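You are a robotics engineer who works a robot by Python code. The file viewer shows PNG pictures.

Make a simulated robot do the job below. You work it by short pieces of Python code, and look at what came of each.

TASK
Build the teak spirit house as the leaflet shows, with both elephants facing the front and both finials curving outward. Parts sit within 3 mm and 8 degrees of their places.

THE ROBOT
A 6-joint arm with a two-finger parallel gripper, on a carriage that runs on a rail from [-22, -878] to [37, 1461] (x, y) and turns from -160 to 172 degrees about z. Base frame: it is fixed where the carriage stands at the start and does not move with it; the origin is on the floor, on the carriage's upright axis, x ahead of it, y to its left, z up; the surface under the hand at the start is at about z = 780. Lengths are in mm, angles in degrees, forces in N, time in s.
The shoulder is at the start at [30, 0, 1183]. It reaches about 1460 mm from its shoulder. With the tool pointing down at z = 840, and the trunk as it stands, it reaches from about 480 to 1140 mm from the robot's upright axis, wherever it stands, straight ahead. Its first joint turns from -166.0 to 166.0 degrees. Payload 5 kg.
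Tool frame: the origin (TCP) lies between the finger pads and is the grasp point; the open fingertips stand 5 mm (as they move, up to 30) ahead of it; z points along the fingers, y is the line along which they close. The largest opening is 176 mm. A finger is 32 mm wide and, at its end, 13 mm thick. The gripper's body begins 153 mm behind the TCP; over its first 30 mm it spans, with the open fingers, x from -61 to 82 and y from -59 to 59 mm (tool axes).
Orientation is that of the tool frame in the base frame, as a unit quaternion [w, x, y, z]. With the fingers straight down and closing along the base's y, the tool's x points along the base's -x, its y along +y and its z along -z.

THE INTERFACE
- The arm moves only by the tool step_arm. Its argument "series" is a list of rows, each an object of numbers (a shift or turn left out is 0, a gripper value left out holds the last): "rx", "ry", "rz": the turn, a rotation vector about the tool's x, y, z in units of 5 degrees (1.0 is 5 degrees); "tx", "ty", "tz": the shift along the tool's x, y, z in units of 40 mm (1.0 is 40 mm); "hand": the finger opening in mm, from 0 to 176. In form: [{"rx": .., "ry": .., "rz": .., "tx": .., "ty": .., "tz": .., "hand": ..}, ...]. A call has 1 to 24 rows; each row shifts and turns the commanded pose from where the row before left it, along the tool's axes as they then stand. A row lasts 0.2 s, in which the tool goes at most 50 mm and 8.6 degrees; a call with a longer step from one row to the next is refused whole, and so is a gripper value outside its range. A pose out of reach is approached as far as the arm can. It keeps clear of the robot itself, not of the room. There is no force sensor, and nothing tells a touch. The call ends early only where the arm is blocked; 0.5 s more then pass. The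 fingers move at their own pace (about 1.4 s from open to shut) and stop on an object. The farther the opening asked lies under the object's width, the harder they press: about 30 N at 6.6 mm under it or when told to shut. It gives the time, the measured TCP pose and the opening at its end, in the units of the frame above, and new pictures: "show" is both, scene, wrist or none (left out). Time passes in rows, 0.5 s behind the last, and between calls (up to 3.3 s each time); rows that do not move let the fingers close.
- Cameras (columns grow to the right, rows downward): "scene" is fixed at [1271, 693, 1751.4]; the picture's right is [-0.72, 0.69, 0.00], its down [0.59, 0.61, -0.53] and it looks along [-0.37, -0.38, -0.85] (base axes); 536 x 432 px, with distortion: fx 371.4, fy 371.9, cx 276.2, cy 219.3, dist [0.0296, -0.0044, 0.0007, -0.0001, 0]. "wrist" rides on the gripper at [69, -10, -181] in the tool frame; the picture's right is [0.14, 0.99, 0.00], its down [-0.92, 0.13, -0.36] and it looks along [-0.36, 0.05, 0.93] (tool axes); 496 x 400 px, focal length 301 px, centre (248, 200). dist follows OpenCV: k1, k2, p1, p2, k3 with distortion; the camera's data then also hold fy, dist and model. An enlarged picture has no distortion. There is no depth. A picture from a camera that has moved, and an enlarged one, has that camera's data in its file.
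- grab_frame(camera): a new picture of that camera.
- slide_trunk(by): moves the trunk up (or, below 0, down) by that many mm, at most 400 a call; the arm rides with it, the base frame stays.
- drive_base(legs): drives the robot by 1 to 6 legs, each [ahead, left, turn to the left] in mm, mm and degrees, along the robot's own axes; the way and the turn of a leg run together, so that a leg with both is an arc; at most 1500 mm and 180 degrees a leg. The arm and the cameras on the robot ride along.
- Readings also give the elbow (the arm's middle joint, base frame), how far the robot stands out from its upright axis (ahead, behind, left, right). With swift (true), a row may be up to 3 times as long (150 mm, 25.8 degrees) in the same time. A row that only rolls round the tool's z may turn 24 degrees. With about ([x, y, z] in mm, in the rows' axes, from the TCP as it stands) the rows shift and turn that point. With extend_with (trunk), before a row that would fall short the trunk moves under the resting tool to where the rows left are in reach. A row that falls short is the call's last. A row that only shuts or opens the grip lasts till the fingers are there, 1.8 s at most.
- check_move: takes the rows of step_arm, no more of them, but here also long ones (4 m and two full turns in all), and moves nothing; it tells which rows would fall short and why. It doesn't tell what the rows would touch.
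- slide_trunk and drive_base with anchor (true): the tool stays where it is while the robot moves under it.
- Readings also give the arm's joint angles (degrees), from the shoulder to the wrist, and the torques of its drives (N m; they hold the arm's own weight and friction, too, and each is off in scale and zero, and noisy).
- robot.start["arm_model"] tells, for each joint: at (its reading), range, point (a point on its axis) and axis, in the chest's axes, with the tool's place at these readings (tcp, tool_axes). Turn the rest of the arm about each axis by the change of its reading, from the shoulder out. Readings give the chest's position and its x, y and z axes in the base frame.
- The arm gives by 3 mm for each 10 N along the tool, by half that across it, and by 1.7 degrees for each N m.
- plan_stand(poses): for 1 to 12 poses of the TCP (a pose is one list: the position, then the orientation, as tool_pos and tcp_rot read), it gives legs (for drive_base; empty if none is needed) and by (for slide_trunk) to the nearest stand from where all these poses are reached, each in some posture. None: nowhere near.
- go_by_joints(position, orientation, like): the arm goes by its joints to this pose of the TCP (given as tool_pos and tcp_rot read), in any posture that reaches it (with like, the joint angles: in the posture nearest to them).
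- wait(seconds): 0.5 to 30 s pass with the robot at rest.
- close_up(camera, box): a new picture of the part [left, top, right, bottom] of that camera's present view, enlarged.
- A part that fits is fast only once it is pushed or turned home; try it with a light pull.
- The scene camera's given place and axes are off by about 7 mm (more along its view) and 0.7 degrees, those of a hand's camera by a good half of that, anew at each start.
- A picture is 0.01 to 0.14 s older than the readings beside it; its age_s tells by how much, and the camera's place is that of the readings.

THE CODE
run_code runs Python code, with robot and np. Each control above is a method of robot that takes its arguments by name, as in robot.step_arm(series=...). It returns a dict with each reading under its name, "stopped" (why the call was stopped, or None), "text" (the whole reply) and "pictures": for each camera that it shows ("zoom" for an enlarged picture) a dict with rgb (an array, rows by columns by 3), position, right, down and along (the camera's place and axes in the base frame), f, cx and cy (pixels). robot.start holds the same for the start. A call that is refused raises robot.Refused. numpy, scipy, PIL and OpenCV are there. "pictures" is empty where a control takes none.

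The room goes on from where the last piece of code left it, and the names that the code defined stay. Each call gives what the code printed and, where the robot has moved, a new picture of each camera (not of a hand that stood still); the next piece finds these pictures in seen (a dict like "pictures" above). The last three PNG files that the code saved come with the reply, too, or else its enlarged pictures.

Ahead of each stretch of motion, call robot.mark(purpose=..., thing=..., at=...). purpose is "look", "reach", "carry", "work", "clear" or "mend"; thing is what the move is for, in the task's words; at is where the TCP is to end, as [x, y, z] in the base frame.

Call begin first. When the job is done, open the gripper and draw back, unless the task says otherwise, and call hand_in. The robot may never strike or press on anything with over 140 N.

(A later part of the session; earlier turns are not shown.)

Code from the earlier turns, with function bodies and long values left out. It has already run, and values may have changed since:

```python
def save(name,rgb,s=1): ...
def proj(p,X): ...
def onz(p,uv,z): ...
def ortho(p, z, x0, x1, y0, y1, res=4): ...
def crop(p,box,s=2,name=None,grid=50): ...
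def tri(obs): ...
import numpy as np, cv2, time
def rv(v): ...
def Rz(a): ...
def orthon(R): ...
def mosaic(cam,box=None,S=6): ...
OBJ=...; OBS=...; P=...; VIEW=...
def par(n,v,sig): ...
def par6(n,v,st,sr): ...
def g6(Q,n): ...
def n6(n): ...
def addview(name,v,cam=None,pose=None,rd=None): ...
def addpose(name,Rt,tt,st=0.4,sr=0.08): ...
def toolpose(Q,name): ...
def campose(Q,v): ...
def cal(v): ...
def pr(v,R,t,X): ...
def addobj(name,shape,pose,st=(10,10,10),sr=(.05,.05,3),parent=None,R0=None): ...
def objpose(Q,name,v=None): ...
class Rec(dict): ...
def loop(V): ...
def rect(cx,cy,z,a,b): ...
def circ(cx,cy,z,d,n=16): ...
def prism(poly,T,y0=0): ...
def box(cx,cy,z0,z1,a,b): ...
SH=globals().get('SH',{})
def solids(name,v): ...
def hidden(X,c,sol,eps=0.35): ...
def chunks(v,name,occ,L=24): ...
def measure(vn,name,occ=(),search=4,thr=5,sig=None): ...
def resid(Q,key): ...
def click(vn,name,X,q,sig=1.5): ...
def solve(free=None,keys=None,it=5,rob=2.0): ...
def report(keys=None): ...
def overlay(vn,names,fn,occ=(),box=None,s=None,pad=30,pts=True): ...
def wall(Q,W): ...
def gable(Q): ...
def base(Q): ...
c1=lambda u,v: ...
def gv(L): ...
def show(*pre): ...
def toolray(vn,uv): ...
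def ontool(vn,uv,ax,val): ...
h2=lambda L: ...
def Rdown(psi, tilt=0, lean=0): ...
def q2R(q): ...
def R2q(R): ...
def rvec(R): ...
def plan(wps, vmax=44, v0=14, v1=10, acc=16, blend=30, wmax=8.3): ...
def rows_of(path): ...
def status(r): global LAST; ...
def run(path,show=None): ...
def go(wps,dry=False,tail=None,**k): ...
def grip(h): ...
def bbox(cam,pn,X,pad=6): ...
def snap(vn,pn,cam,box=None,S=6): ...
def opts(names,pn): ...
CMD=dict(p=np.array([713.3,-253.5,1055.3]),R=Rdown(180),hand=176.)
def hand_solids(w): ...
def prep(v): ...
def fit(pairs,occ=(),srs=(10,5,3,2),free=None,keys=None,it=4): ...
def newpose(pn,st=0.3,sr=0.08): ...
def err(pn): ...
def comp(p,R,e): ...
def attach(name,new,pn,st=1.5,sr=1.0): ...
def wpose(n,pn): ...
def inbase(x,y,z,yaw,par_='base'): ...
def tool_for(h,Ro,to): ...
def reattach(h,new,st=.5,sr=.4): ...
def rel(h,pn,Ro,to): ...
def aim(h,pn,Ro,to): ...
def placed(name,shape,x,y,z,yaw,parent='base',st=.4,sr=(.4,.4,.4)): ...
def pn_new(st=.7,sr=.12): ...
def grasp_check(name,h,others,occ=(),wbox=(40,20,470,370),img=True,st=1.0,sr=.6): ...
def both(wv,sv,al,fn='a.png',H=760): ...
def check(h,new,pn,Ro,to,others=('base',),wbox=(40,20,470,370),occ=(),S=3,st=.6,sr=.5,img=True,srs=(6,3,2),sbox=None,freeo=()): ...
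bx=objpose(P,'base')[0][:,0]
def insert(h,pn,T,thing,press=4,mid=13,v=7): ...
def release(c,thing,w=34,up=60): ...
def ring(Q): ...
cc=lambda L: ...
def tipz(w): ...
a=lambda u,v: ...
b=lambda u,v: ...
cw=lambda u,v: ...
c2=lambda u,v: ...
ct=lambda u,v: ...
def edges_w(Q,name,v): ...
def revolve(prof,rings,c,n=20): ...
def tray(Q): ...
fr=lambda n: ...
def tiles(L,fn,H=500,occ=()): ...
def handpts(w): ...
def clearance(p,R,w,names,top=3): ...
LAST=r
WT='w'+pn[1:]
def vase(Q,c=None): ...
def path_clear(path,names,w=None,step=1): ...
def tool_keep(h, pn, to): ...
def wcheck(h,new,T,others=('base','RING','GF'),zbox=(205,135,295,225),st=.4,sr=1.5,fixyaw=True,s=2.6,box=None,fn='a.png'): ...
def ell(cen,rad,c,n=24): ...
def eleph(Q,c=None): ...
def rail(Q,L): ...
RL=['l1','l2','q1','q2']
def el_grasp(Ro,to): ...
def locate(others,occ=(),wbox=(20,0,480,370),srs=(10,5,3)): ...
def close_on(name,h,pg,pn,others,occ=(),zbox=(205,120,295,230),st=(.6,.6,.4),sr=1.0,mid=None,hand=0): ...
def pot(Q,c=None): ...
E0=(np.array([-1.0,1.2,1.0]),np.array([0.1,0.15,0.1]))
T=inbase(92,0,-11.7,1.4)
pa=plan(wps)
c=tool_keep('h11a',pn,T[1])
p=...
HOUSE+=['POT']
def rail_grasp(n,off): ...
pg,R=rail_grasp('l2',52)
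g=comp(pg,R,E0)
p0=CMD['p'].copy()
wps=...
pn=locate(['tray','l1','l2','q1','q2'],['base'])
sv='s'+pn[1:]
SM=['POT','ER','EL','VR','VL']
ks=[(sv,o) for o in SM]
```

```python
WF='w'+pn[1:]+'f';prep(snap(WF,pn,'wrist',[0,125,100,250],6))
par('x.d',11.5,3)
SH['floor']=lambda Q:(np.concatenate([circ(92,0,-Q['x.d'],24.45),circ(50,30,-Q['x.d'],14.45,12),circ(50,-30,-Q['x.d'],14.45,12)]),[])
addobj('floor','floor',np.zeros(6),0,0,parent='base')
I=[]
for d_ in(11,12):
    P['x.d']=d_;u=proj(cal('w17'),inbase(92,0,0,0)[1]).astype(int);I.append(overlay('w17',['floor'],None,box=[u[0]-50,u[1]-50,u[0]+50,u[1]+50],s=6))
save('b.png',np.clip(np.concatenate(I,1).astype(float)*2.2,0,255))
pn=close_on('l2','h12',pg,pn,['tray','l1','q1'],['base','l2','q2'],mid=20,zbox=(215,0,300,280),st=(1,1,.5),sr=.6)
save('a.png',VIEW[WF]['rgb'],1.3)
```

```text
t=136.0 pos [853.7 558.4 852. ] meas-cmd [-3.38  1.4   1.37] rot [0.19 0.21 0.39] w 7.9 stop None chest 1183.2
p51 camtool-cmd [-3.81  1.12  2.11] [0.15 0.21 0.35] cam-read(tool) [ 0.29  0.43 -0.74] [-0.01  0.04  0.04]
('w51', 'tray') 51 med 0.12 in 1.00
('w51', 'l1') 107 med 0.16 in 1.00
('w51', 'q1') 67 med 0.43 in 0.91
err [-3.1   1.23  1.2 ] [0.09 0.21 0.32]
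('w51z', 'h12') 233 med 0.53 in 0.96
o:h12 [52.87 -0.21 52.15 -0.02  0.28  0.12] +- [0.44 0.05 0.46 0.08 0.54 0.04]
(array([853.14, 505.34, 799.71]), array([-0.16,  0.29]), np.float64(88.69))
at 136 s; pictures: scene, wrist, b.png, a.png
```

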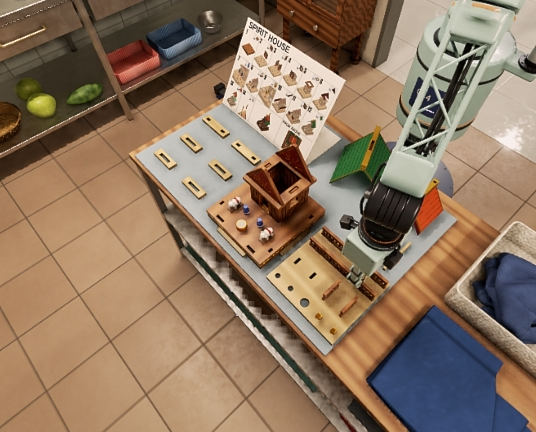

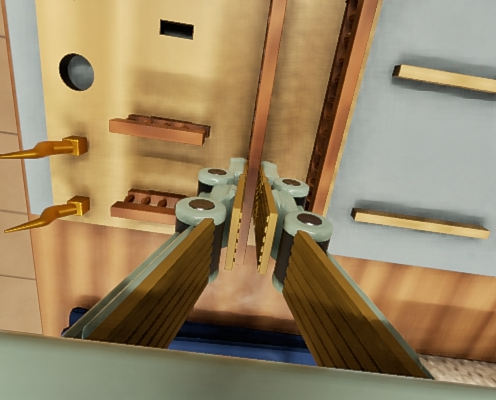

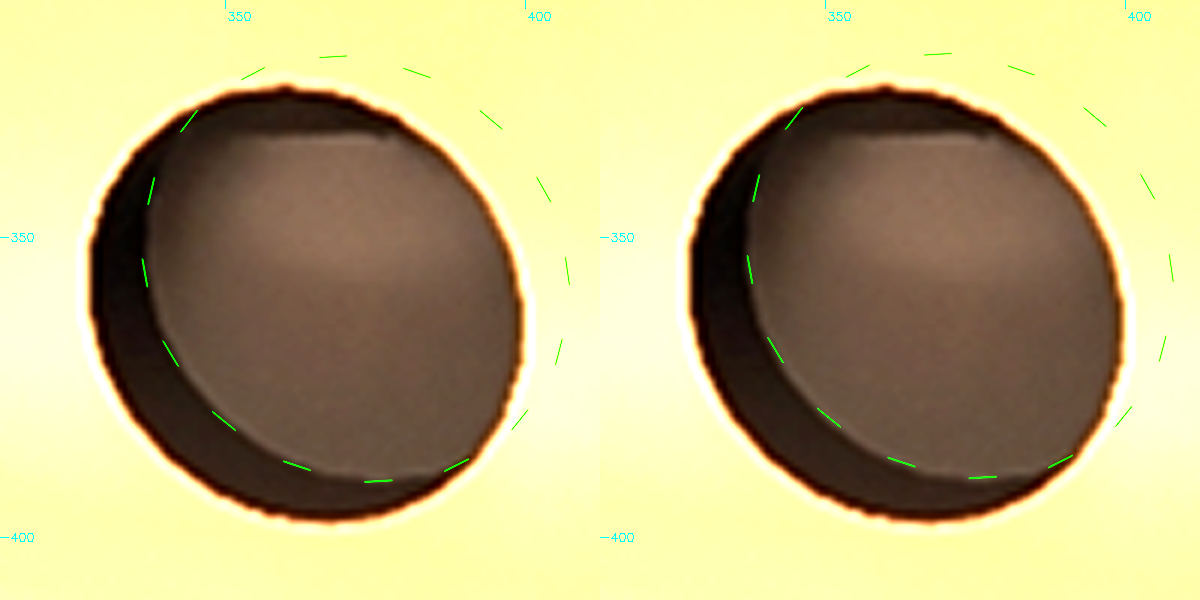

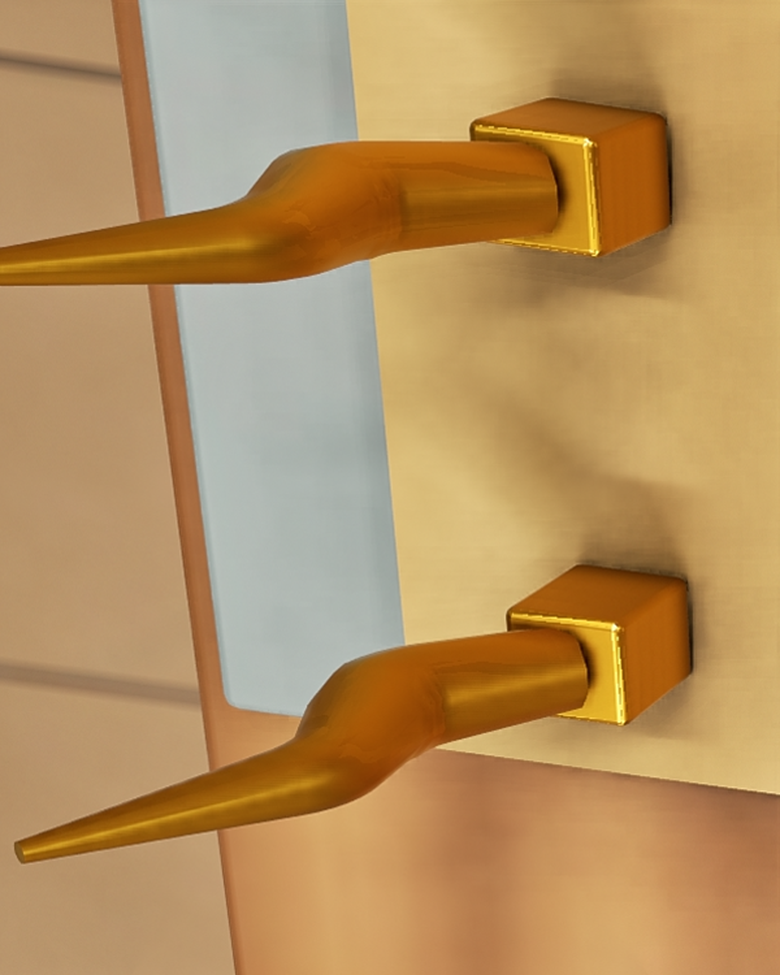

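```python
def boxpts(x0,x1,y0,y1,z0,z1,d=4.):
    g=[np.linspace(a,b,max(2,int(abs(b-a)/d)+1)) for a,b in((x0,x1),(y0,y1),(z0,z1))];return np.stack(np.meshgrid(*g,indexing='ij'),-1).reshape(-1,3)
def held_clear(path,h,X,names,sub=3):
    o=OBJ[h];d=g6(P,'o:'+h);Xt=X@(o['R0']@Rz(d[5])@rv([d[3],d[4],0])).T+d[:3];S=[(n,E) for n in names for E in solids(n,dict(pose=None))];res={}
    prev=(CMD['p'],CMD['R'])
    for i,(p,R,_) in enumerate(path):
        for u in np.arange(1,sub+1)/sub:
            W=Xt@(prev[1]@rv(rvec(prev[1].T@R)*u)).T+prev[0]+(p-prev[0])*u
            for n,E in S:
                dd=(W@E[:,:3].T+E[:,3]).max(1).min()
                if dd<res.get(n,(1e9,))[0]: res[n]=(round(float(dd),1),i)
        prev=(p,R)
    return sorted(res.items(),key=lambda x:x[1])[:4]
SH['fin0']=lambda Q:(np.zeros((0,2,3)),[box(8,0,0,60,32,13)[1]])
addobj('f1x','fin0',[989.3,552,799.8,0,0,-1.4]);addobj('f2x','fin0',[990.6,601.5,799.8,0,0,-1.4])
XR=boxpts(-115,115,-4,4,-11,40)
E0=(np.array([-1.6,1.2,1.0]),np.array([0.1,0.15,0.15]))
T=inbase(0,-108,0,0);p,R=tool_for('h12',*T);c=comp(p,R,E0);p0=CMD['p'].copy();print(c['p'],rvec(c['R']@CMD['R'].T))
by=objpose(P,'base')[0][:,1]
wps=[dict(p=p0+[0,0,18],v=12,b=0),dict(p=p0+[0,0,95],b=25,v=34),dict(p=[955,500,950],b=40),dict(p=[955,215,950],b=60),dict(p=c['p']+[8,-22,62],R=c['R'],b=25),dict(p=c['p']+[0,0,18],v=18)]
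pa=plan(wps);print(len(pa),path_clear(pa,HOUSE,w=8),held_clear(pa[3:],'h12',XR,HOUSE+['l1','q1','q2','f1x','f2x']),sep='\n')
```

```text
[922.95199949 119.66149701 873.10962344] [  0.59140449  -0.20027092 -89.94249657]
28
[((13.6, 'tip+', 'ER'), 27), ((15.2, 'k1+', 'RING'), 26), ((18.2, 'k1+', 'RING'), 25)]
[('base', (5.5, 24)), ('ER', (19.8, 16)), ('VR', (22.7, 14)), ('RING', (24.5, 15))]
at 136 s; pictures: none, as the robot has not moved
```

```python
Rm=CMD['R']@rv(rvec(CMD['R'].T@c['R'])*0.16)
wps=[dict(p=p0+[0,0,18],v=14,b=0),dict(p=p0+[0,0,98],b=30,v=40),dict(p=[965,490,955],b=50),dict(p=[968,235,955],R=Rm,b=60),dict(p=c['p']+[8,-20,62],R=c['R'],b=28),dict(p=c['p']+[0,0,18],v=24)]
pa=plan(wps,vmax=47,wmax=8.5,acc=22);print(len(pa),path_clear(pa,HOUSE,w=8),hc:=held_clear(pa[2:],'h12',XR,HOUSE+['l1','q1','q2','f1x','f2x']),sep='\n')
assert all(v[0]>4 for n,v in hc)
robot.mark(purpose='carry',thing='long railing',at=list(p));run(pa)
pn=pn_new();check('h12','h12a',pn,*T,others=('base','RING'),occ=HOUSE[1:5]+HOUSE[6:],wbox=(0,0,496,370),st=.6,sr=.5)
```

```text
24
[((13.6, 'tip+', 'ER'), 23), ((15.5, 'k1+', 'RING'), 22), ((19.7, 'k1+', 'RING'), 21)]
[('base', (5.5, 21)), ('RING', (17.3, 13)), ('ER', (20.6, 16)), ('q2', (23.0, 1))]
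t=141.4 pos [921.  120.6 892.2] meas-cmd [-1.95  0.94  1.09] rot [-0.31  0.17  0.55] w 7.9 stop None chest 1183.2
p52 camtool-cmd [ 1.1  -0.4   1.57] [-0.34 -0.04  0.35] cam-read(tool) [-3.07 -1.29 -0.46] [ 0.02 -0.21  0.2 ]
('w52', 'base') 80 med 0.24 in 0.96
('w52', 'RING') 119 med 0.36 in 0.97
('w52', 'h12a') 115 med 0.71 in 0.98
('s52', 'h12a') 50 med 0.29 in 0.98
('s52', 'base') 17 med 0.14 in 1.00
('s52', 'RING') 55 med 0.36 in 1.00
p:p52 [-0.25  1.36 -0.76  0.06 -0.04 -0.05] +- [0.05 0.06 0.12 0.03 0.03 0.03]
o:h12a [52.85 -0.41 51.57 -0.38 -0.02  0.27] +- [0.17 0.07 0.23 0.14 0.13 0.06]
err [-0.68  1.63  0.58] [-0.26  0.03  0.4 ]
REL [ 1.05 -0.3  18.04] [-0.72 -0.44  0.4 ]
at 141 s; pictures: scene, wrist, a.png
```

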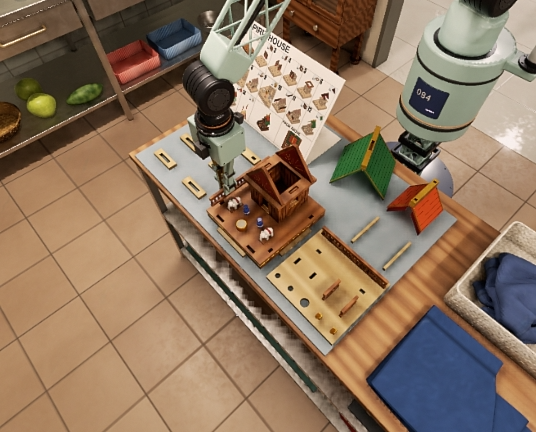

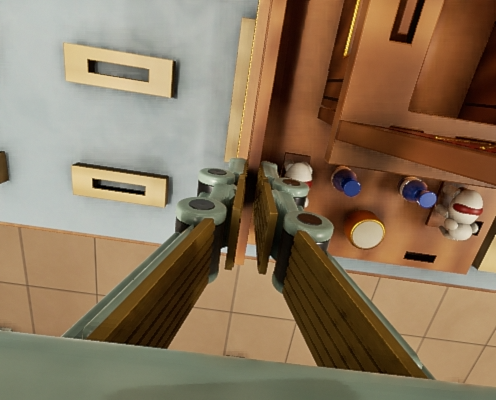

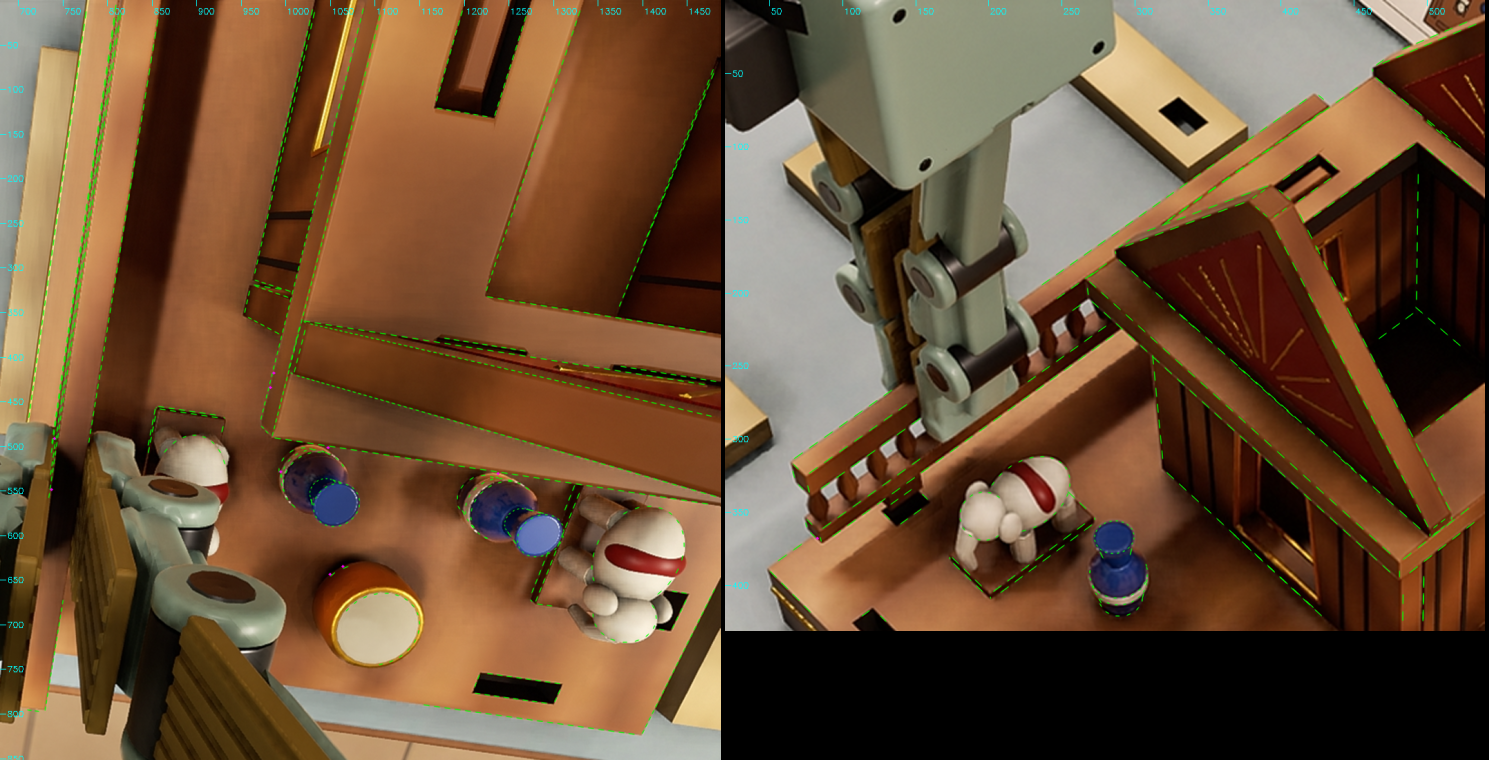

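```python
c=insert('h12a',pn,T,'long railing',press=3.5,mid=13,v=5)
pn=pn_new();check('h12a','h12b',pn,*T,others=('base','RING'),occ=HOUSE[1:5]+HOUSE[6:],wbox=(0,0,496,370),st=.8,sr=1)
```

```text
t=142.7 pos [921.8 120.7 873.5] meas-cmd [-0.48  1.74  4.32] rot [-0.01  0.2   0.38] w 7.9 stop None chest 1183.3
p53 camtool-cmd [-0.9   1.39  4.18] [-0.15  0.    0.32] cam-read(tool) [ 0.42 -0.35  0.14] [ 0.14 -0.2   0.06]
('w53', 'base') 68 med 0.41 in 0.94
('w53', 'RING') 109 med 0.47 in 0.86
('w53', 'h12b') 107 med 0.66 in 0.91
('s53', 'h12b') 28 med 0.16 in 1.00
('s53', 'base') 17 med 0.19 in 1.00
('s53', 'RING') 59 med 0.37 in 0.98
p:p53 [ 0.16  0.39 -0.07  0.   -0.03  0.  ] +- [0.05 0.06 0.1  0.03 0.03 0.03]
o:h12b [53.11 -0.62 51.17 -0.7   0.19  0.29] +- [0.19 0.07 0.34 0.14 0.21 0.07]
err [-0.53  1.96  4.18] [-0.07  0.07  0.35]
REL [-0.17  0.33  0.55] [-0.13  0.26 -0.02]
at 143 s; pictures: scene, wrist, a.png
```

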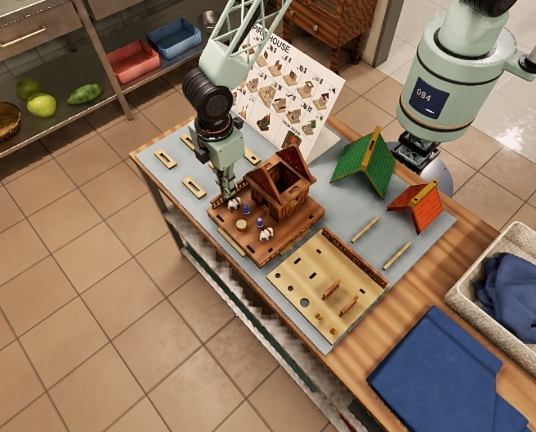

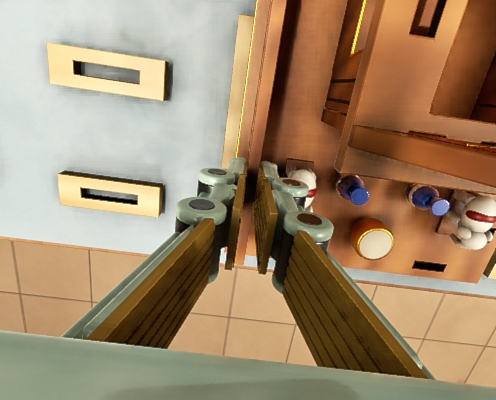

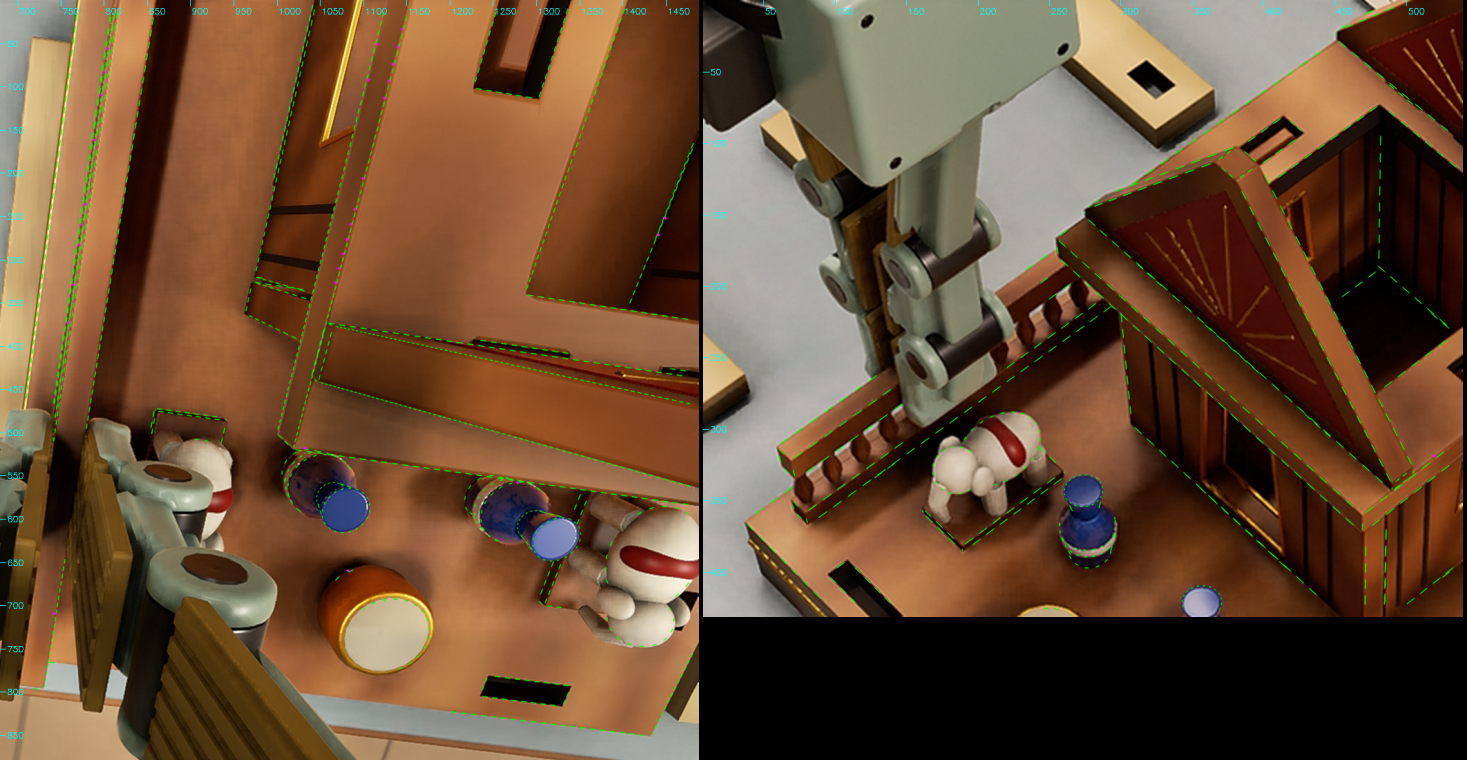

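```python
robot.mark(purpose='clear',thing='long railing',at=list(c['p']+[0,0,50]))
run([(c['p']+[0,0,-1],CMD['R'],0),(c['p']+[0,0,-1],CMD['R'],17)])
placed('LR','rl',0,-108,0,0,st=.4,sr=(.5,.2,.3));HOUSE+=['LR']
E0=(np.array([-1.8,1.2,1.0]),np.array([0.12,0.2,0.25]))
pg,R=rail_grasp('l1',52);g=comp(pg,R,E0);p0=CMD['p'].copy();print(pg)
wps=[dict(p=p0+[0,0,50],b=18,v=24),dict(p=[950,200,930],b=40,hand=26),dict(p=[945,380,930],R=Rdown(215),b=60),dict(p=g['p']+[0,0,68],R=g['R'],b=25),dict(p=g['p'],v=24)]
pa=plan(wps,vmax=47,acc=20);print(len(pa),pc:=path_clear(pa,HOUSE+['tray','l1','q1','q2','f1x','f2x']));assert pc[0][0][0]>2
robot.mark(purpose='reach',thing='long railing',at=list(pg));run(pa)
pn=locate(['tray','l1','q1','q2'],['base']);print(toolpose(P,pn)[1]-pg)
assert np.linalg.norm(toolpose(P,pn)[1]-pg)<3.5
pn=close_on('l1','h13',pg,pn,['tray','q1','q2'],['base','l1'],mid=20,zbox=(215,0,300,280),st=(1,1,.5),sr=.25)
T=inbase(0,108,0,0);p,R=tool_for('h13',*T);c=comp(p,R,(np.array([-1.0,1.2,.8]),np.array([0,0.12,0.3])));p0=CMD['p'].copy();print(c['p'],rvec(c['R']@CMD['R'].T))
wps=[dict(p=p0+[0,0,18],v=14,b=0),dict(p=p0+[0,0,78],b=25,v=34),dict(p=[895,440,930],R=c['R'],b=50),dict(p=c['p']+[0,6,50],b=25),dict(p=c['p']+[0,0,18],v=20)]
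pa=plan(wps,vmax=47,wmax=8.5,acc=20);print(len(pa),path_clear(pa,HOUSE,w=8),hc:=held_clear(pa[2:],'h13',XR,HOUSE+['q1','q2','f1x','f2x']),sep='\n')
R_,t_=objpose(P,'l1');print([ (x[0]+x[1]@np.array([167,0,0])).round() for x in pa[::2]])
```

```text
t=143.6 pos [921.  121.3 872.4] meas-cmd [-1.28  2.34  0.72] rot [-0.    0.32 -0.08] w 16.8 stop None chest 1183.2
[804.72270618 558.70711657 851.65973456]
19 [((3.1, 'tip+', 'LR'), 0), ((7.1, 'tip+', 'l1'), 17), ((7.1, 'tip+', 'l1'), 18)]
t=147.9 pos [806.2 558.2 854.3] meas-cmd [-0.32  0.69  3.64] rot [0.05 0.24 0.1 ] w 25.9 stop None chest 1183.2
p54 camtool-cmd [-1.17  0.59  3.42] [0.07 0.29 0.02] cam-read(tool) [0.12 0.85 0.22] [-0.04 -0.03  0.08]
('w54', 'tray') 14 med 0.30 in 1.00
('w54', 'l1') 179 med 0.46 in 0.84
('w54', 'q1') 69 med 0.52 in 0.91
('w54', 'q2') 47 med 0.28 in 0.89
err [-0.98  0.33  3.22] [ 0.09  0.29 -0.03]
[ 0.82419084 -0.86882268  2.22430888]
t=148.6 pos [805.  559.4 853. ] meas-cmd [-0.7   1.02  2.34] rot [0.05 0.24 0.1 ] w 8.0 stop None chest 1183.2
p55 camtool-cmd [-2.4   0.44  1.6 ] [ 0.14  0.32 -0.1 ] cam-read(tool) [0.63 1.68 0.75] [-0.08 -0.09  0.2 ]
('w55', 'tray') 15 med 0.26 in 1.00
('w55', 'q1') 69 med 0.44 in 0.93
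('w55', 'q2') 62 med 0.38 in 0.92
err [-1.19  0.05  2.41] [0.04 0.28 0.02]
('w55z', 'h13') 233 med 0.82 in 0.88
o:h13 [51.64 -0.01 53.34  0.71 -0.01 -0.06] +- [0.34 0.04 0.46 0.08 0.24 0.03]
(array([802.72, 506.73, 799.81]), array([0.91, 0.  ]), np.float64(88.47))
[926.79515991 335.83032907 874.15740177] [ -0.41365269  -0.58631183 -90.16556498]
19
[((12.2, 'k1-', 'RING'), 17), ((12.2, 'tip-', 'EL'), 18), ((14.2, 'k1-', 'RING'), 16)]
[('base', (5.9, 16)), ('EL', (20.7, 16)), ('q2', (24.9, 4)), ('q1', (24.9, 5))]
[array([801., 391., 864.]), array([801., 391., 912.]), array([776., 380., 929.]), array([748., 377., 930.]), array([727., 386., 930.]), array([717., 404., 930.]), array([718., 428., 930.]), array([739., 412., 928.]), array([759., 350., 920.]), array([760., 341., 892.])]
at 149 s; pictures: scene, wrist, 970_zoom.png, 971_zoom.png, 972_zoom.png
```

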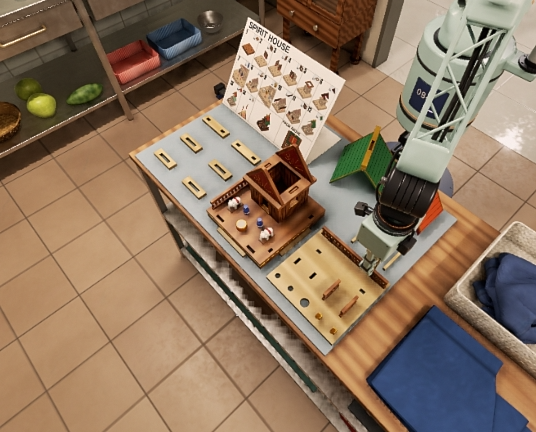

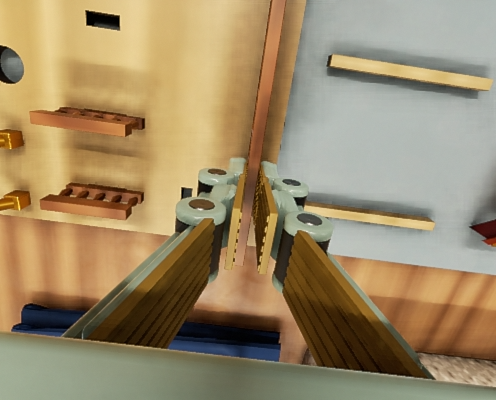

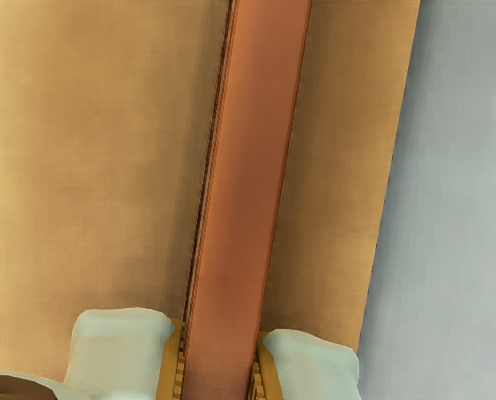

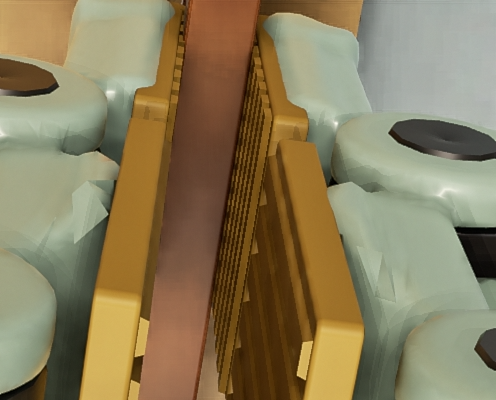

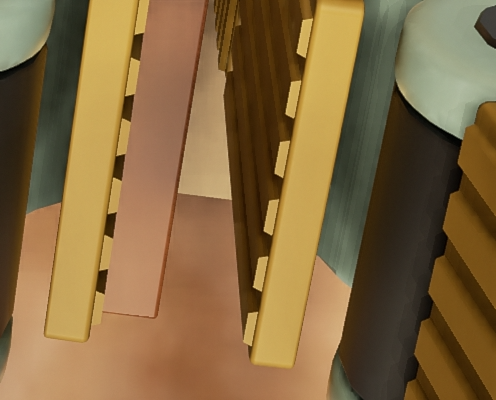

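```python
def flatten(h,sr=.1):
    o=OBJ[h];d=g6(P,'o:'+h);Rh=o['R0']@Rz(d[5])@rv([d[3],d[4],0]);y=np.array([0,np.sign(Rh[1,1]),0.]);x=Rh[:,0]*[1,0,1];x/=np.linalg.norm(x)
    addobj(h,o['shape'],[d[0],-0.15,d[2],0,0,0],(.6,.2,.5),(sr,.3,sr),parent='tool',R0=np.stack([x,y,np.cross(x,y)],1))
flatten('h13')
p,R=tool_for('h13',*T);c=comp(p,R,(np.array([-1.0,1.2,.8]),np.array([0,0.12,0.2])));print(c['p'],rvec(c['R']@CMD['R'].T))
wps=[dict(p=p0+[0,0,18],v=14,b=0),dict(p=p0+[0,0,78],b=25,v=34),dict(p=[895,440,930],R=c['R'],b=50),dict(p=c['p']+[0,6,50],b=25),dict(p=c['p']+[0,0,18],v=20)]
pa=plan(wps,vmax=47,wmax=8.5,acc=20)
robot.mark(purpose='carry',thing='long railing',at=list(p));run(pa)
pn=pn_new();check('h13','h13a',pn,*T,others=('base','RING','tray'),occ=HOUSE[1:5]+HOUSE[6:],wbox=(0,0,496,370),st=.6,sr=(.1,.5,.3))
```

```text
[926.78814158 335.53763812 874.15905675] [  0.09961411  -0.10135054 -89.89644177]
t=152.8 pos [925.  337.9 893.3] meas-cmd [-1.79  2.36  1.14] rot [-0.23  0.24  0.58] w 8.0 stop None chest 1183.2
p56 camtool-cmd [-1.5   1.49  0.68] [-0.05  0.13  0.44] cam-read(tool) [-0.3  -0.87  0.46] [-0.18 -0.1   0.14]
('w56', 'base') 57 med 0.15 in 0.95
('w56', 'RING') 111 med 0.44 in 1.00
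('w56', 'tray') 48 med 0.18 in 1.00
('w56', 'h13a') 107 med 0.40 in 0.93
('s56', 'h13a') 71 med 0.30 in 1.00
('s56', 'base') 31 med 0.31 in 0.94
('s56', 'tray') 15 med 0.27 in 1.00
p:p56 [-0.31  0.36 -0.88  0.11  0.01  0.08] +- [0.03 0.04 0.1  0.02 0.03 0.02]
o:h13a [51.8  -0.11 52.29  0.03 -0.05  0.06] +- [0.17 0.05 0.2  0.08 0.14 0.05]
err [-1.95  2.28  0.03] [-0.02  0.19  0.6 ]
REL [-1.21  0.71 18.35] [0.01 0.02 0.46]
at 153 s; pictures: scene, wrist, a.png
```

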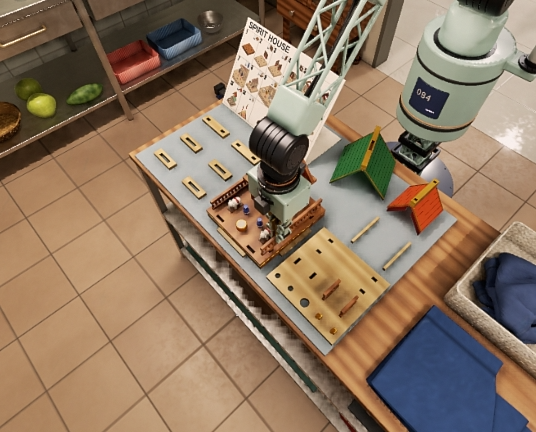

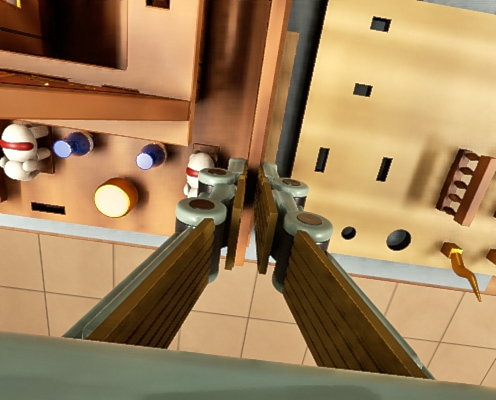

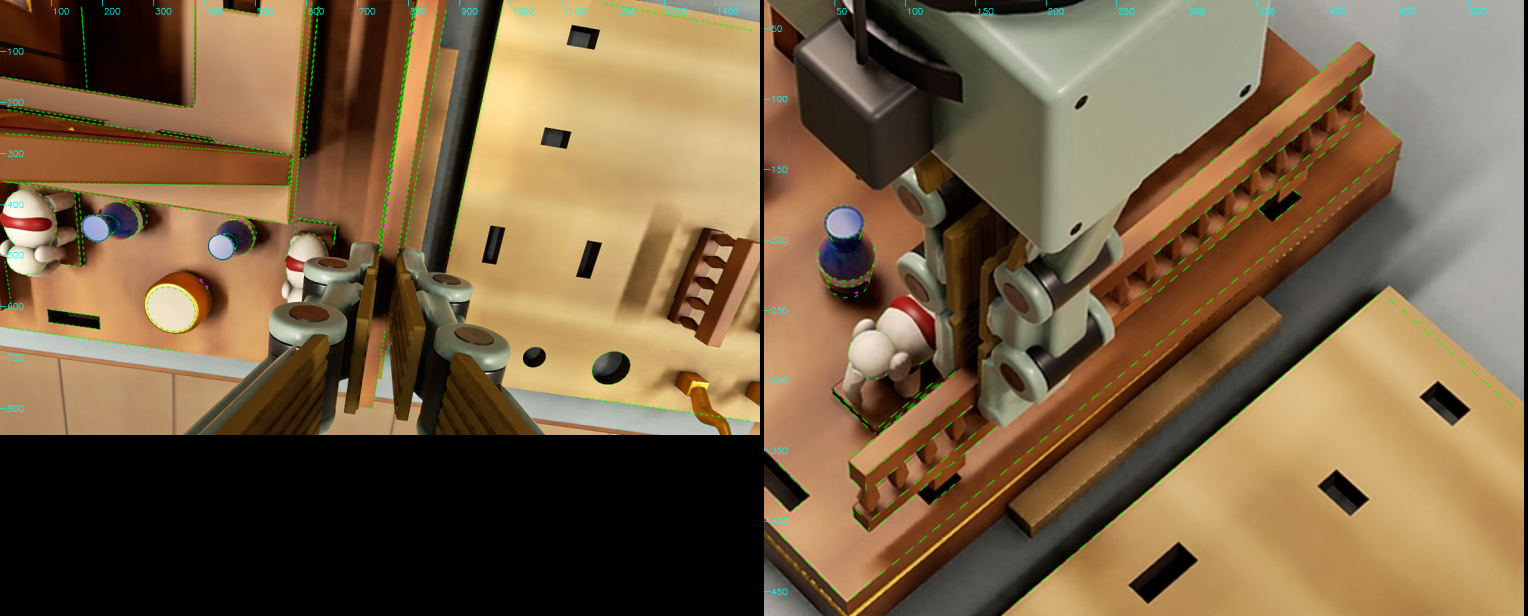

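```python
c=insert('h13a',pn,T,'long railing',press=3.5,mid=13,v=5)
pn=pn_new();check('h13a','h13b',pn,*T,others=('base','RING','tray'),occ=HOUSE[1:5]+HOUSE[6:],wbox=(0,0,496,370),st=.8,sr=(.2,1,.5))
for sy in(-1,1):
  for psi in(270,90):
    Ro,to=inbase(118,68*sy,0,0);p=to+[0,0,24+28.3];print(sy,psi,clearance(p,Ro@Rdown(psi),8,HOUSE,2),clearance(p,Ro@Rdown(psi),18,HOUSE,3))
```

```text
t=154.1 pos [926.6 336.6 873.7] meas-cmd [-1.34  2.21  3.37] rot [0.13 0.37 0.47] w 8.0 stop None chest 1183.3
p57 camtool-cmd [-1.04  2.3   3.47] [0.08 0.21 0.31] cam-read(tool) [-0.3  0.1 -0.1] [ 0.04 -0.17  0.16]
('w57', 'base') 55 med 0.27 in 0.96
('w57', 'RING') 107 med 0.43 in 1.00
('w57', 'tray') 47 med 0.18 in 1.00
('w57', 'h13b') 100 med 0.97 in 0.78
('s57', 'h13b') 66 med 0.35 in 0.97
('s57', 'base') 29 med 0.09 in 1.00
('s57', 'tray') 16 med 0.14 in 1.00
p:p57 [-0.45 -0.33 -0.01 -0.06 -0.09 -0.01] +- [0.04 0.04 0.1  0.02 0.03 0.02]
o:h13b [51.69  0.1  51.92  0.2  -0.07  0.09] +- [0.18 0.07 0.21 0.12 0.15 0.06]
err [-1.64  1.92  3.41] [0.05 0.19 0.37]
REL [0.43 0.13 0.24] [ 0.24 -0.02 -0.19]
-1 270 [(17.8, 'tip+', 'POT'), (17.8, 'tip+', 'ER')] [(12.8, 'tip+', 'ER'), (15.2, 'distal+', 'ER'), (17.8, 'tip+', 'POT')]
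-1 90 [(17.8, 'tip-', 'POT'), (17.8, 'tip-', 'ER')] [(12.8, 'tip-', 'ER'), (15.2, 'distal-', 'ER'), (17.8, 'tip-', 'POT')]
1 270 [(17.2, 'tip+', 'EL'), (18.0, 'tip+', 'POT')] [(12.3, 'tip+', 'EL'), (15.0, 'distal+', 'EL'), (17.9, 'tip+', 'POT')]
1 90 [(17.2, 'tip-', 'EL'), (18.0, 'tip-', 'POT')] [(12.3, 'tip-', 'EL'), (15.0, 'distal-', 'EL'), (17.9, 'tip-', 'POT')]
at 154 s; pictures: scene, wrist, a.png
```

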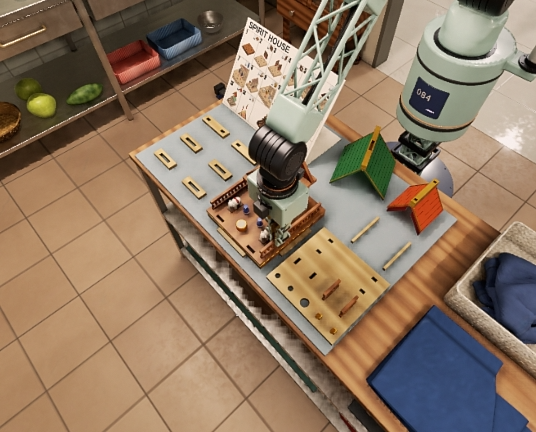

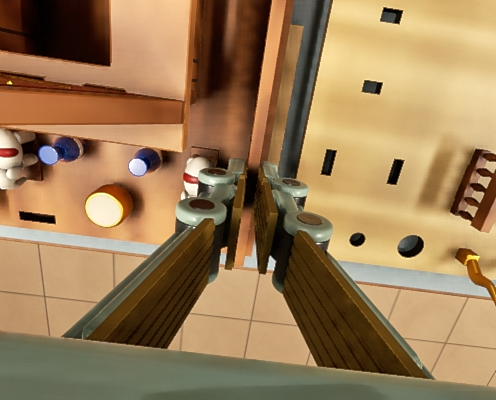

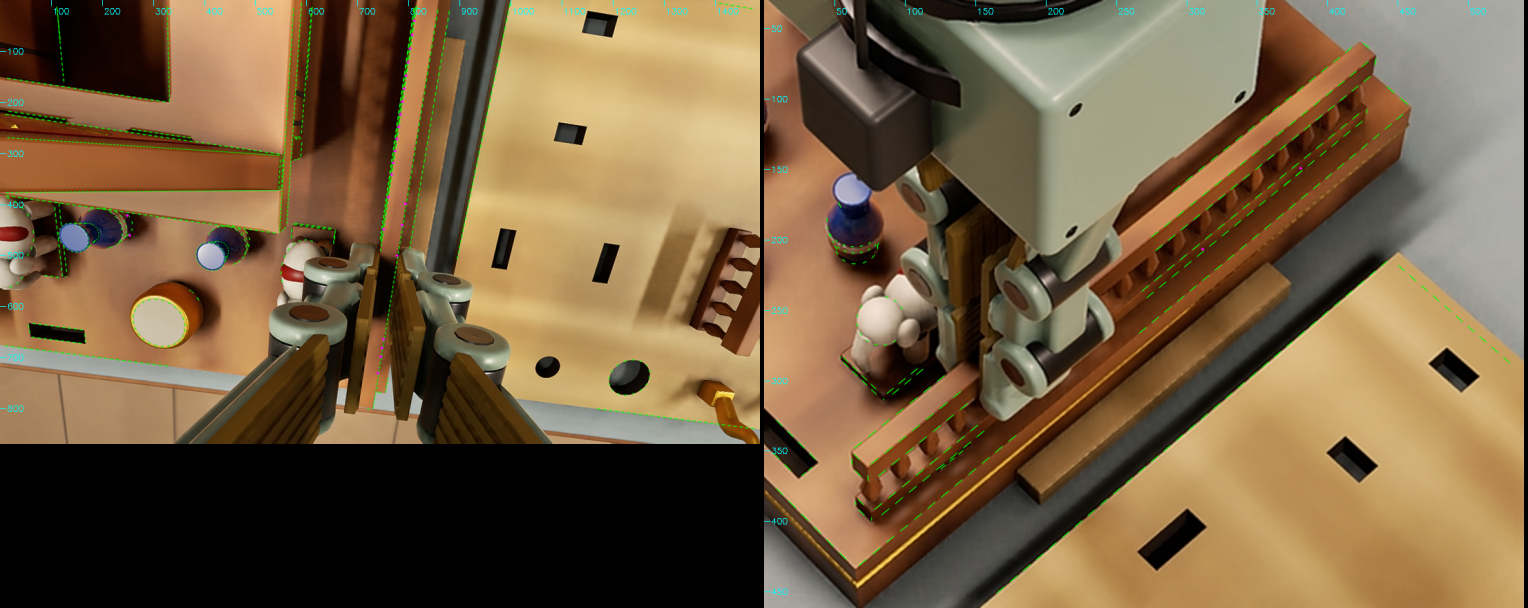

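```python
robot.mark(purpose='clear',thing='long railing',at=list(c['p']+[0,0,50]))
run([(c['p']+[0,0,-1],CMD['R'],0),(c['p']+[0,0,-1],CMD['R'],17)])
placed('LL','rl',0,108,0,0,st=.4,sr=(.5,.2,.3));HOUSE+=['LL']
par('t.Lx',P['t.Lx'],0)
def tray(Q):
    q=lambda n:Q['t.'+n]
    return np.concatenate([rect(0,0,0,q('Lx'),q('Ly')),circ(q('hx'),q('h1'),0,q('d1'),12),circ(q('hx'),q('h2'),0,q('d2'))]),[box(0,0,-14,0,q('Lx'),q('Ly'))[1]]
E0=(np.array([-1.5,1.8,.8]),np.array([0.08,0.2,0.3]))
pg,R=rail_grasp('q1',0);g=comp(pg,R,E0);p0=CMD['p'].copy();print(pg)
wps=[dict(p=p0+[0,0,48],b=18,v=24),dict(p=g['p']+[0,0,68],R=g['R'],b=24,hand=26),dict(p=g['p'],v=22)]
pa=plan(wps);print(len(pa),pc:=path_clear(pa,HOUSE+['tray','q1','q2','f1x','f2x']));assert pc[0][0][0]>2
robot.mark(purpose='reach',thing='short railing',at=list(pg));run(pa)
pn=locate(['tray','base','q1','q2','LL'],HOUSE[1:-1]);print(toolpose(P,pn)[1]-pg)
assert np.linalg.norm(toolpose(P,pn)[1]-pg)<3.5
pn=close_on('q1','h14',pg,pn,['tray','base','q2','LL'],HOUSE[1:-1]+['q1'],mid=20,zbox=(215,120,300,250),st=(1,1,.5),sr=.25);flatten('h14')
assert 7<LAST['gripper_width']<9
XS=boxpts(-30,30,-4,4,-11,40)
T=inbase(118,-68,0,90);p,R=tool_for('h14',*T);c=comp(p,R,(np.array([-1.0,1.2,.8]),np.array([0.1,0.12,0.1])));p0=CMD['p'].copy();print(c['p'],rvec(c['R']@CMD['R'].T))
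wps=[dict(p=p0+[0,0,18],v=14,b=0),dict(p=p0+[0,0,98],b=35,v=34),dict(p=c['p']+[4,0,72],R=c['R'],b=25),dict(p=c['p']+[0,0,18],v=20)]
pa=plan(wps,vmax=47,wmax=8.5,acc=20);print(len(pa),pc:=path_clear(pa,HOUSE,w=8),hc:=held_clear(pa[2:],'h14',XS,HOUSE+['q2','f1x','f2x']),sep='\n')
assert pc[0][0][0]>5 and all(v[0]>4 for n,v in hc)
robot.mark(purpose='carry',thing='short railing',at=list(p));run(pa)
pn=pn_new();check('h14','h14a',pn,*T,others=('base','LR'),occ=[h for h in HOUSE if h not in('base','LR')],wbox=(100,0,496,370),st=.6,sr=(.1,.5,.3))
```

```text
t=155.2 pos [926.7 336.5 873.6] meas-cmd [-1.24  2.11  0.77] rot [0.02 0.37 0.47] w 16.9 stop None chest 1183.2
[918.78850281 528.72637104 851.65275794]
11 [((2.3, 'tip+', 'LL'), 0), ((7.2, 'tip+', 'q1'), 9), ((7.2, 'tip+', 'q1'), 10)]
t=157.9 pos [917.8 528.1 852.5] meas-cmd [-2.49  1.17  1.65] rot [0.   0.43 0.03] w 25.5 stop None chest 1183.2
p58 camtool-cmd [-3.24  0.66  0.93] [-0.04  0.46 -0.07] cam-read(tool) [ 0.74 -0.53  0.72] [0.05 0.03 0.11]
('w58', 'tray') 66 med 0.12 in 1.00
('w58', 'q1') 58 med 0.62 in 0.93
('w58', 'q2') 23 med 0.26 in 0.91
err [-2.98  1.9   2.28] [-0.03  0.39 -0.05]
[-1.48156665  0.09714241  1.47920966]
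t=159.2 pos [918.8 529.7 854.4] meas-cmd [-2.97  2.87  3.55] rot [-0.11  0.43  0.38] w 8.5 stop None chest 1183.2
p59 camtool-cmd [-1.6   1.36  3.11] [-0.1   0.31  0.33] cam-read(tool) [-1.41 -1.48  0.44] [-0.01 -0.13  0.05]
('w59', 'tray') 73 med 0.19 in 1.00
('w59', 'q2') 34 med 0.27 in 0.94
err [-2.69  2.35  2.46] [-0.04  0.33  0.45]
('w59z', 'h14') 55 med 0.84 in 0.84
o:h14 [ 0.01 -0.08 54.1  -0.04 -0.12  0.57] +- [0.07 0.06 0.29 0.09 0.08 0.08]
(array([918.95, 529.06, 799.22]), array([ 0.04, -0.12]), np.float64(-0.77))
[988.54787118 158.05086172 874.98108242] [-0.50801161  0.36936261 90.1218512 ]
18
[((18.9, 'tip+', 'ER'), 17), ((19.0, 'tip-', 'LR'), 16), ((33.5, 'tip+', 'LR'), 15)]
[('LR', (4.8, 15)), ('base', (6.1, 15)), ('POT', (14.8, 14)), ('LL', (20.9, 8))]
t=163.3 pos [987.5 159.5 894. ] meas-cmd [-1.05  1.45  1.02] rot [-0.13  0.26 -0.11] w 8.5 stop None chest 1183.2
p60 camtool-cmd [-1.94  1.85  2.05] [-0.14  0.23 -0.27] cam-read(tool) [-0.37  0.9  -1.03] [0.03 0.01 0.16]
('w60', 'base') 57 med 0.17 in 0.96
('w60', 'LR') 148 med 0.64 in 0.84
('w60', 'h14a') 27 med 0.41 in 0.96
('s60', 'h14a') 15 med 0.49 in 1.00
('s60', 'base') 49 med 0.10 in 0.96
('s60', 'LR') 2 med 0.31 in 1.00
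p:p60 [ 0.88 -0.37 -0.08  0.07  0.05 -0.04] +- [0.11 0.08 0.27 0.07 0.08 0.03]
o:h14a [ 0.09 -0.28 53.6   0.01  0.05  0.06] +- [0.14 0.07 0.31 0.08 0.23 0.14]
err [-0.61  1.28  1.45] [-0.07  0.29 -0.23]
REL [ 0.35 -0.15 19.16] [-0.22  0.18 -0.26]
at 163 s; pictures: scene, wrist, a.png
```

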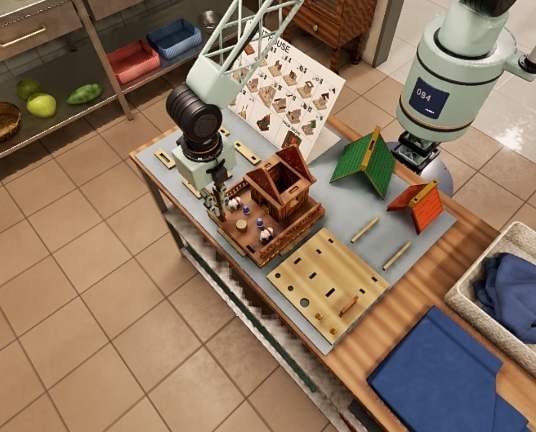

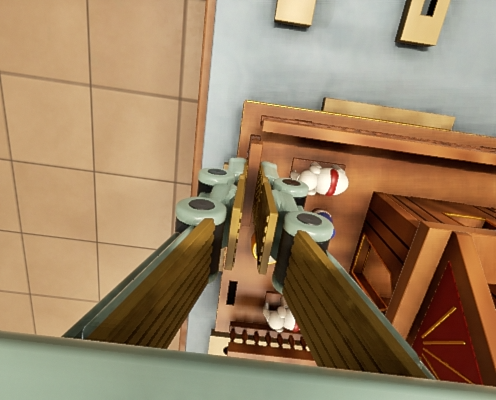

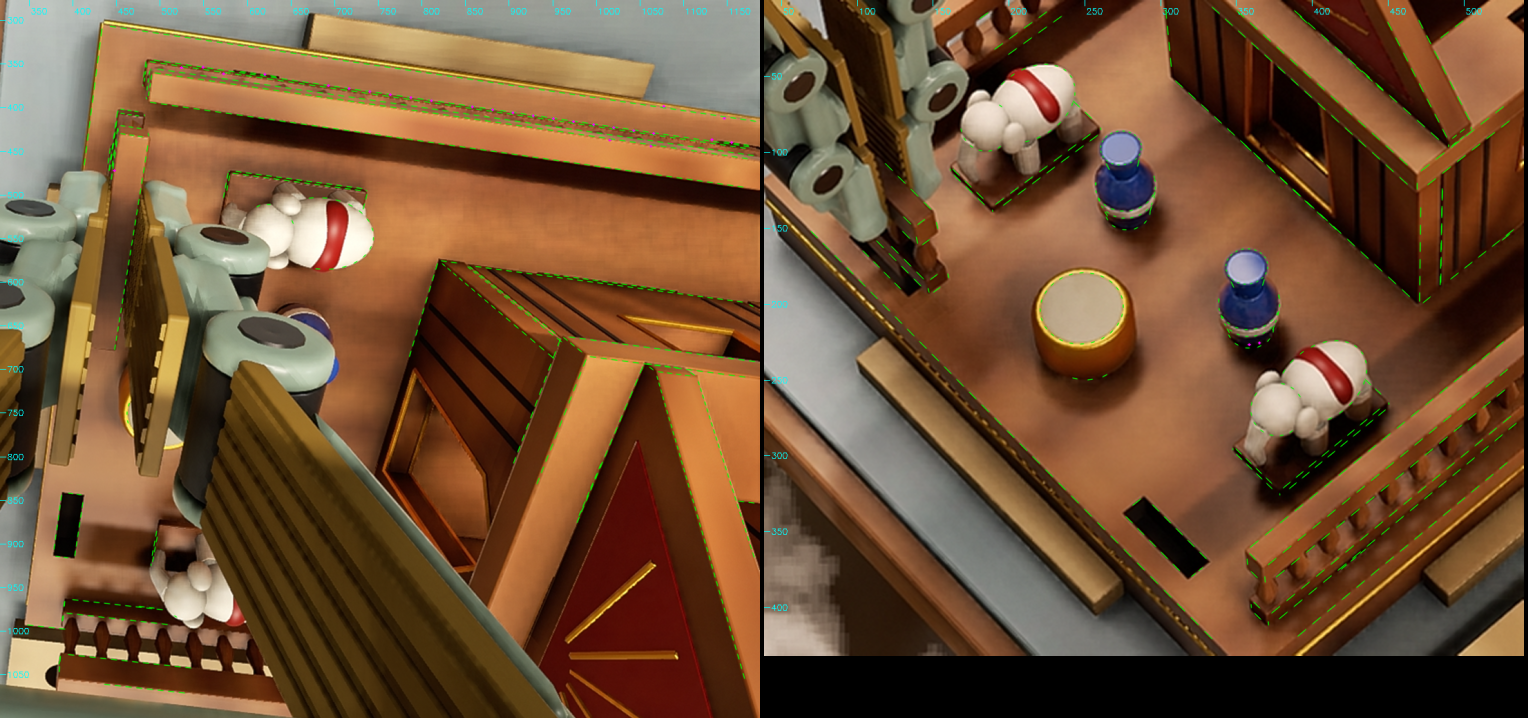

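```python
c=insert('h14a',pn,T,'short railing',press=3,mid=13,v=5)
pn=pn_new();check('h14a','h14b',pn,*T,others=('base','LR'),occ=[h for h in HOUSE if h not in('base','LR')],wbox=(100,0,496,370),st=.8,sr=(.2,1,.4))
```

```text
t=164.4 pos [986.9 159.7 875.1] meas-cmd [-1.12  1.69  4.28] rot [-0.02  0.27 -0.05] w 8.5 stop None chest 1183.2
p61 camtool-cmd [-0.24  1.28  5.41] [ 0.02  0.18 -0.06] cam-read(tool) [ 0.39 -0.89 -1.13] [ 0.1  -0.04  0.01]
('w61', 'base') 58 med 0.42 in 1.00
('w61', 'LR') 146 med 0.53 in 0.87
('w61', 'h14b') 23 med 0.43 in 0.96
('s61', 'h14b') 15 med 0.43 in 0.93
('s61', 'base') 49 med 0.12 in 1.00
('s61', 'LR') 1 med 0.04 in 1.00
p:p61 [ 0.28 -0.1  -0.84  0.07  0.04  0.06] +- [0.08 0.06 0.26 0.07 0.08 0.03]
o:h14b [-0.02 -0.35 53.49 -0.07 -0.16  0.13] +- [0.2  0.09 0.33 0.14 0.32 0.14]
err [-0.4   1.39  4.  ] [0.07 0.27 0.01]
REL [ 0.3   0.34 -0.35] [ 0.33 -0.1   0.3 ]
at 164 s; pictures: scene, wrist, a.png
```

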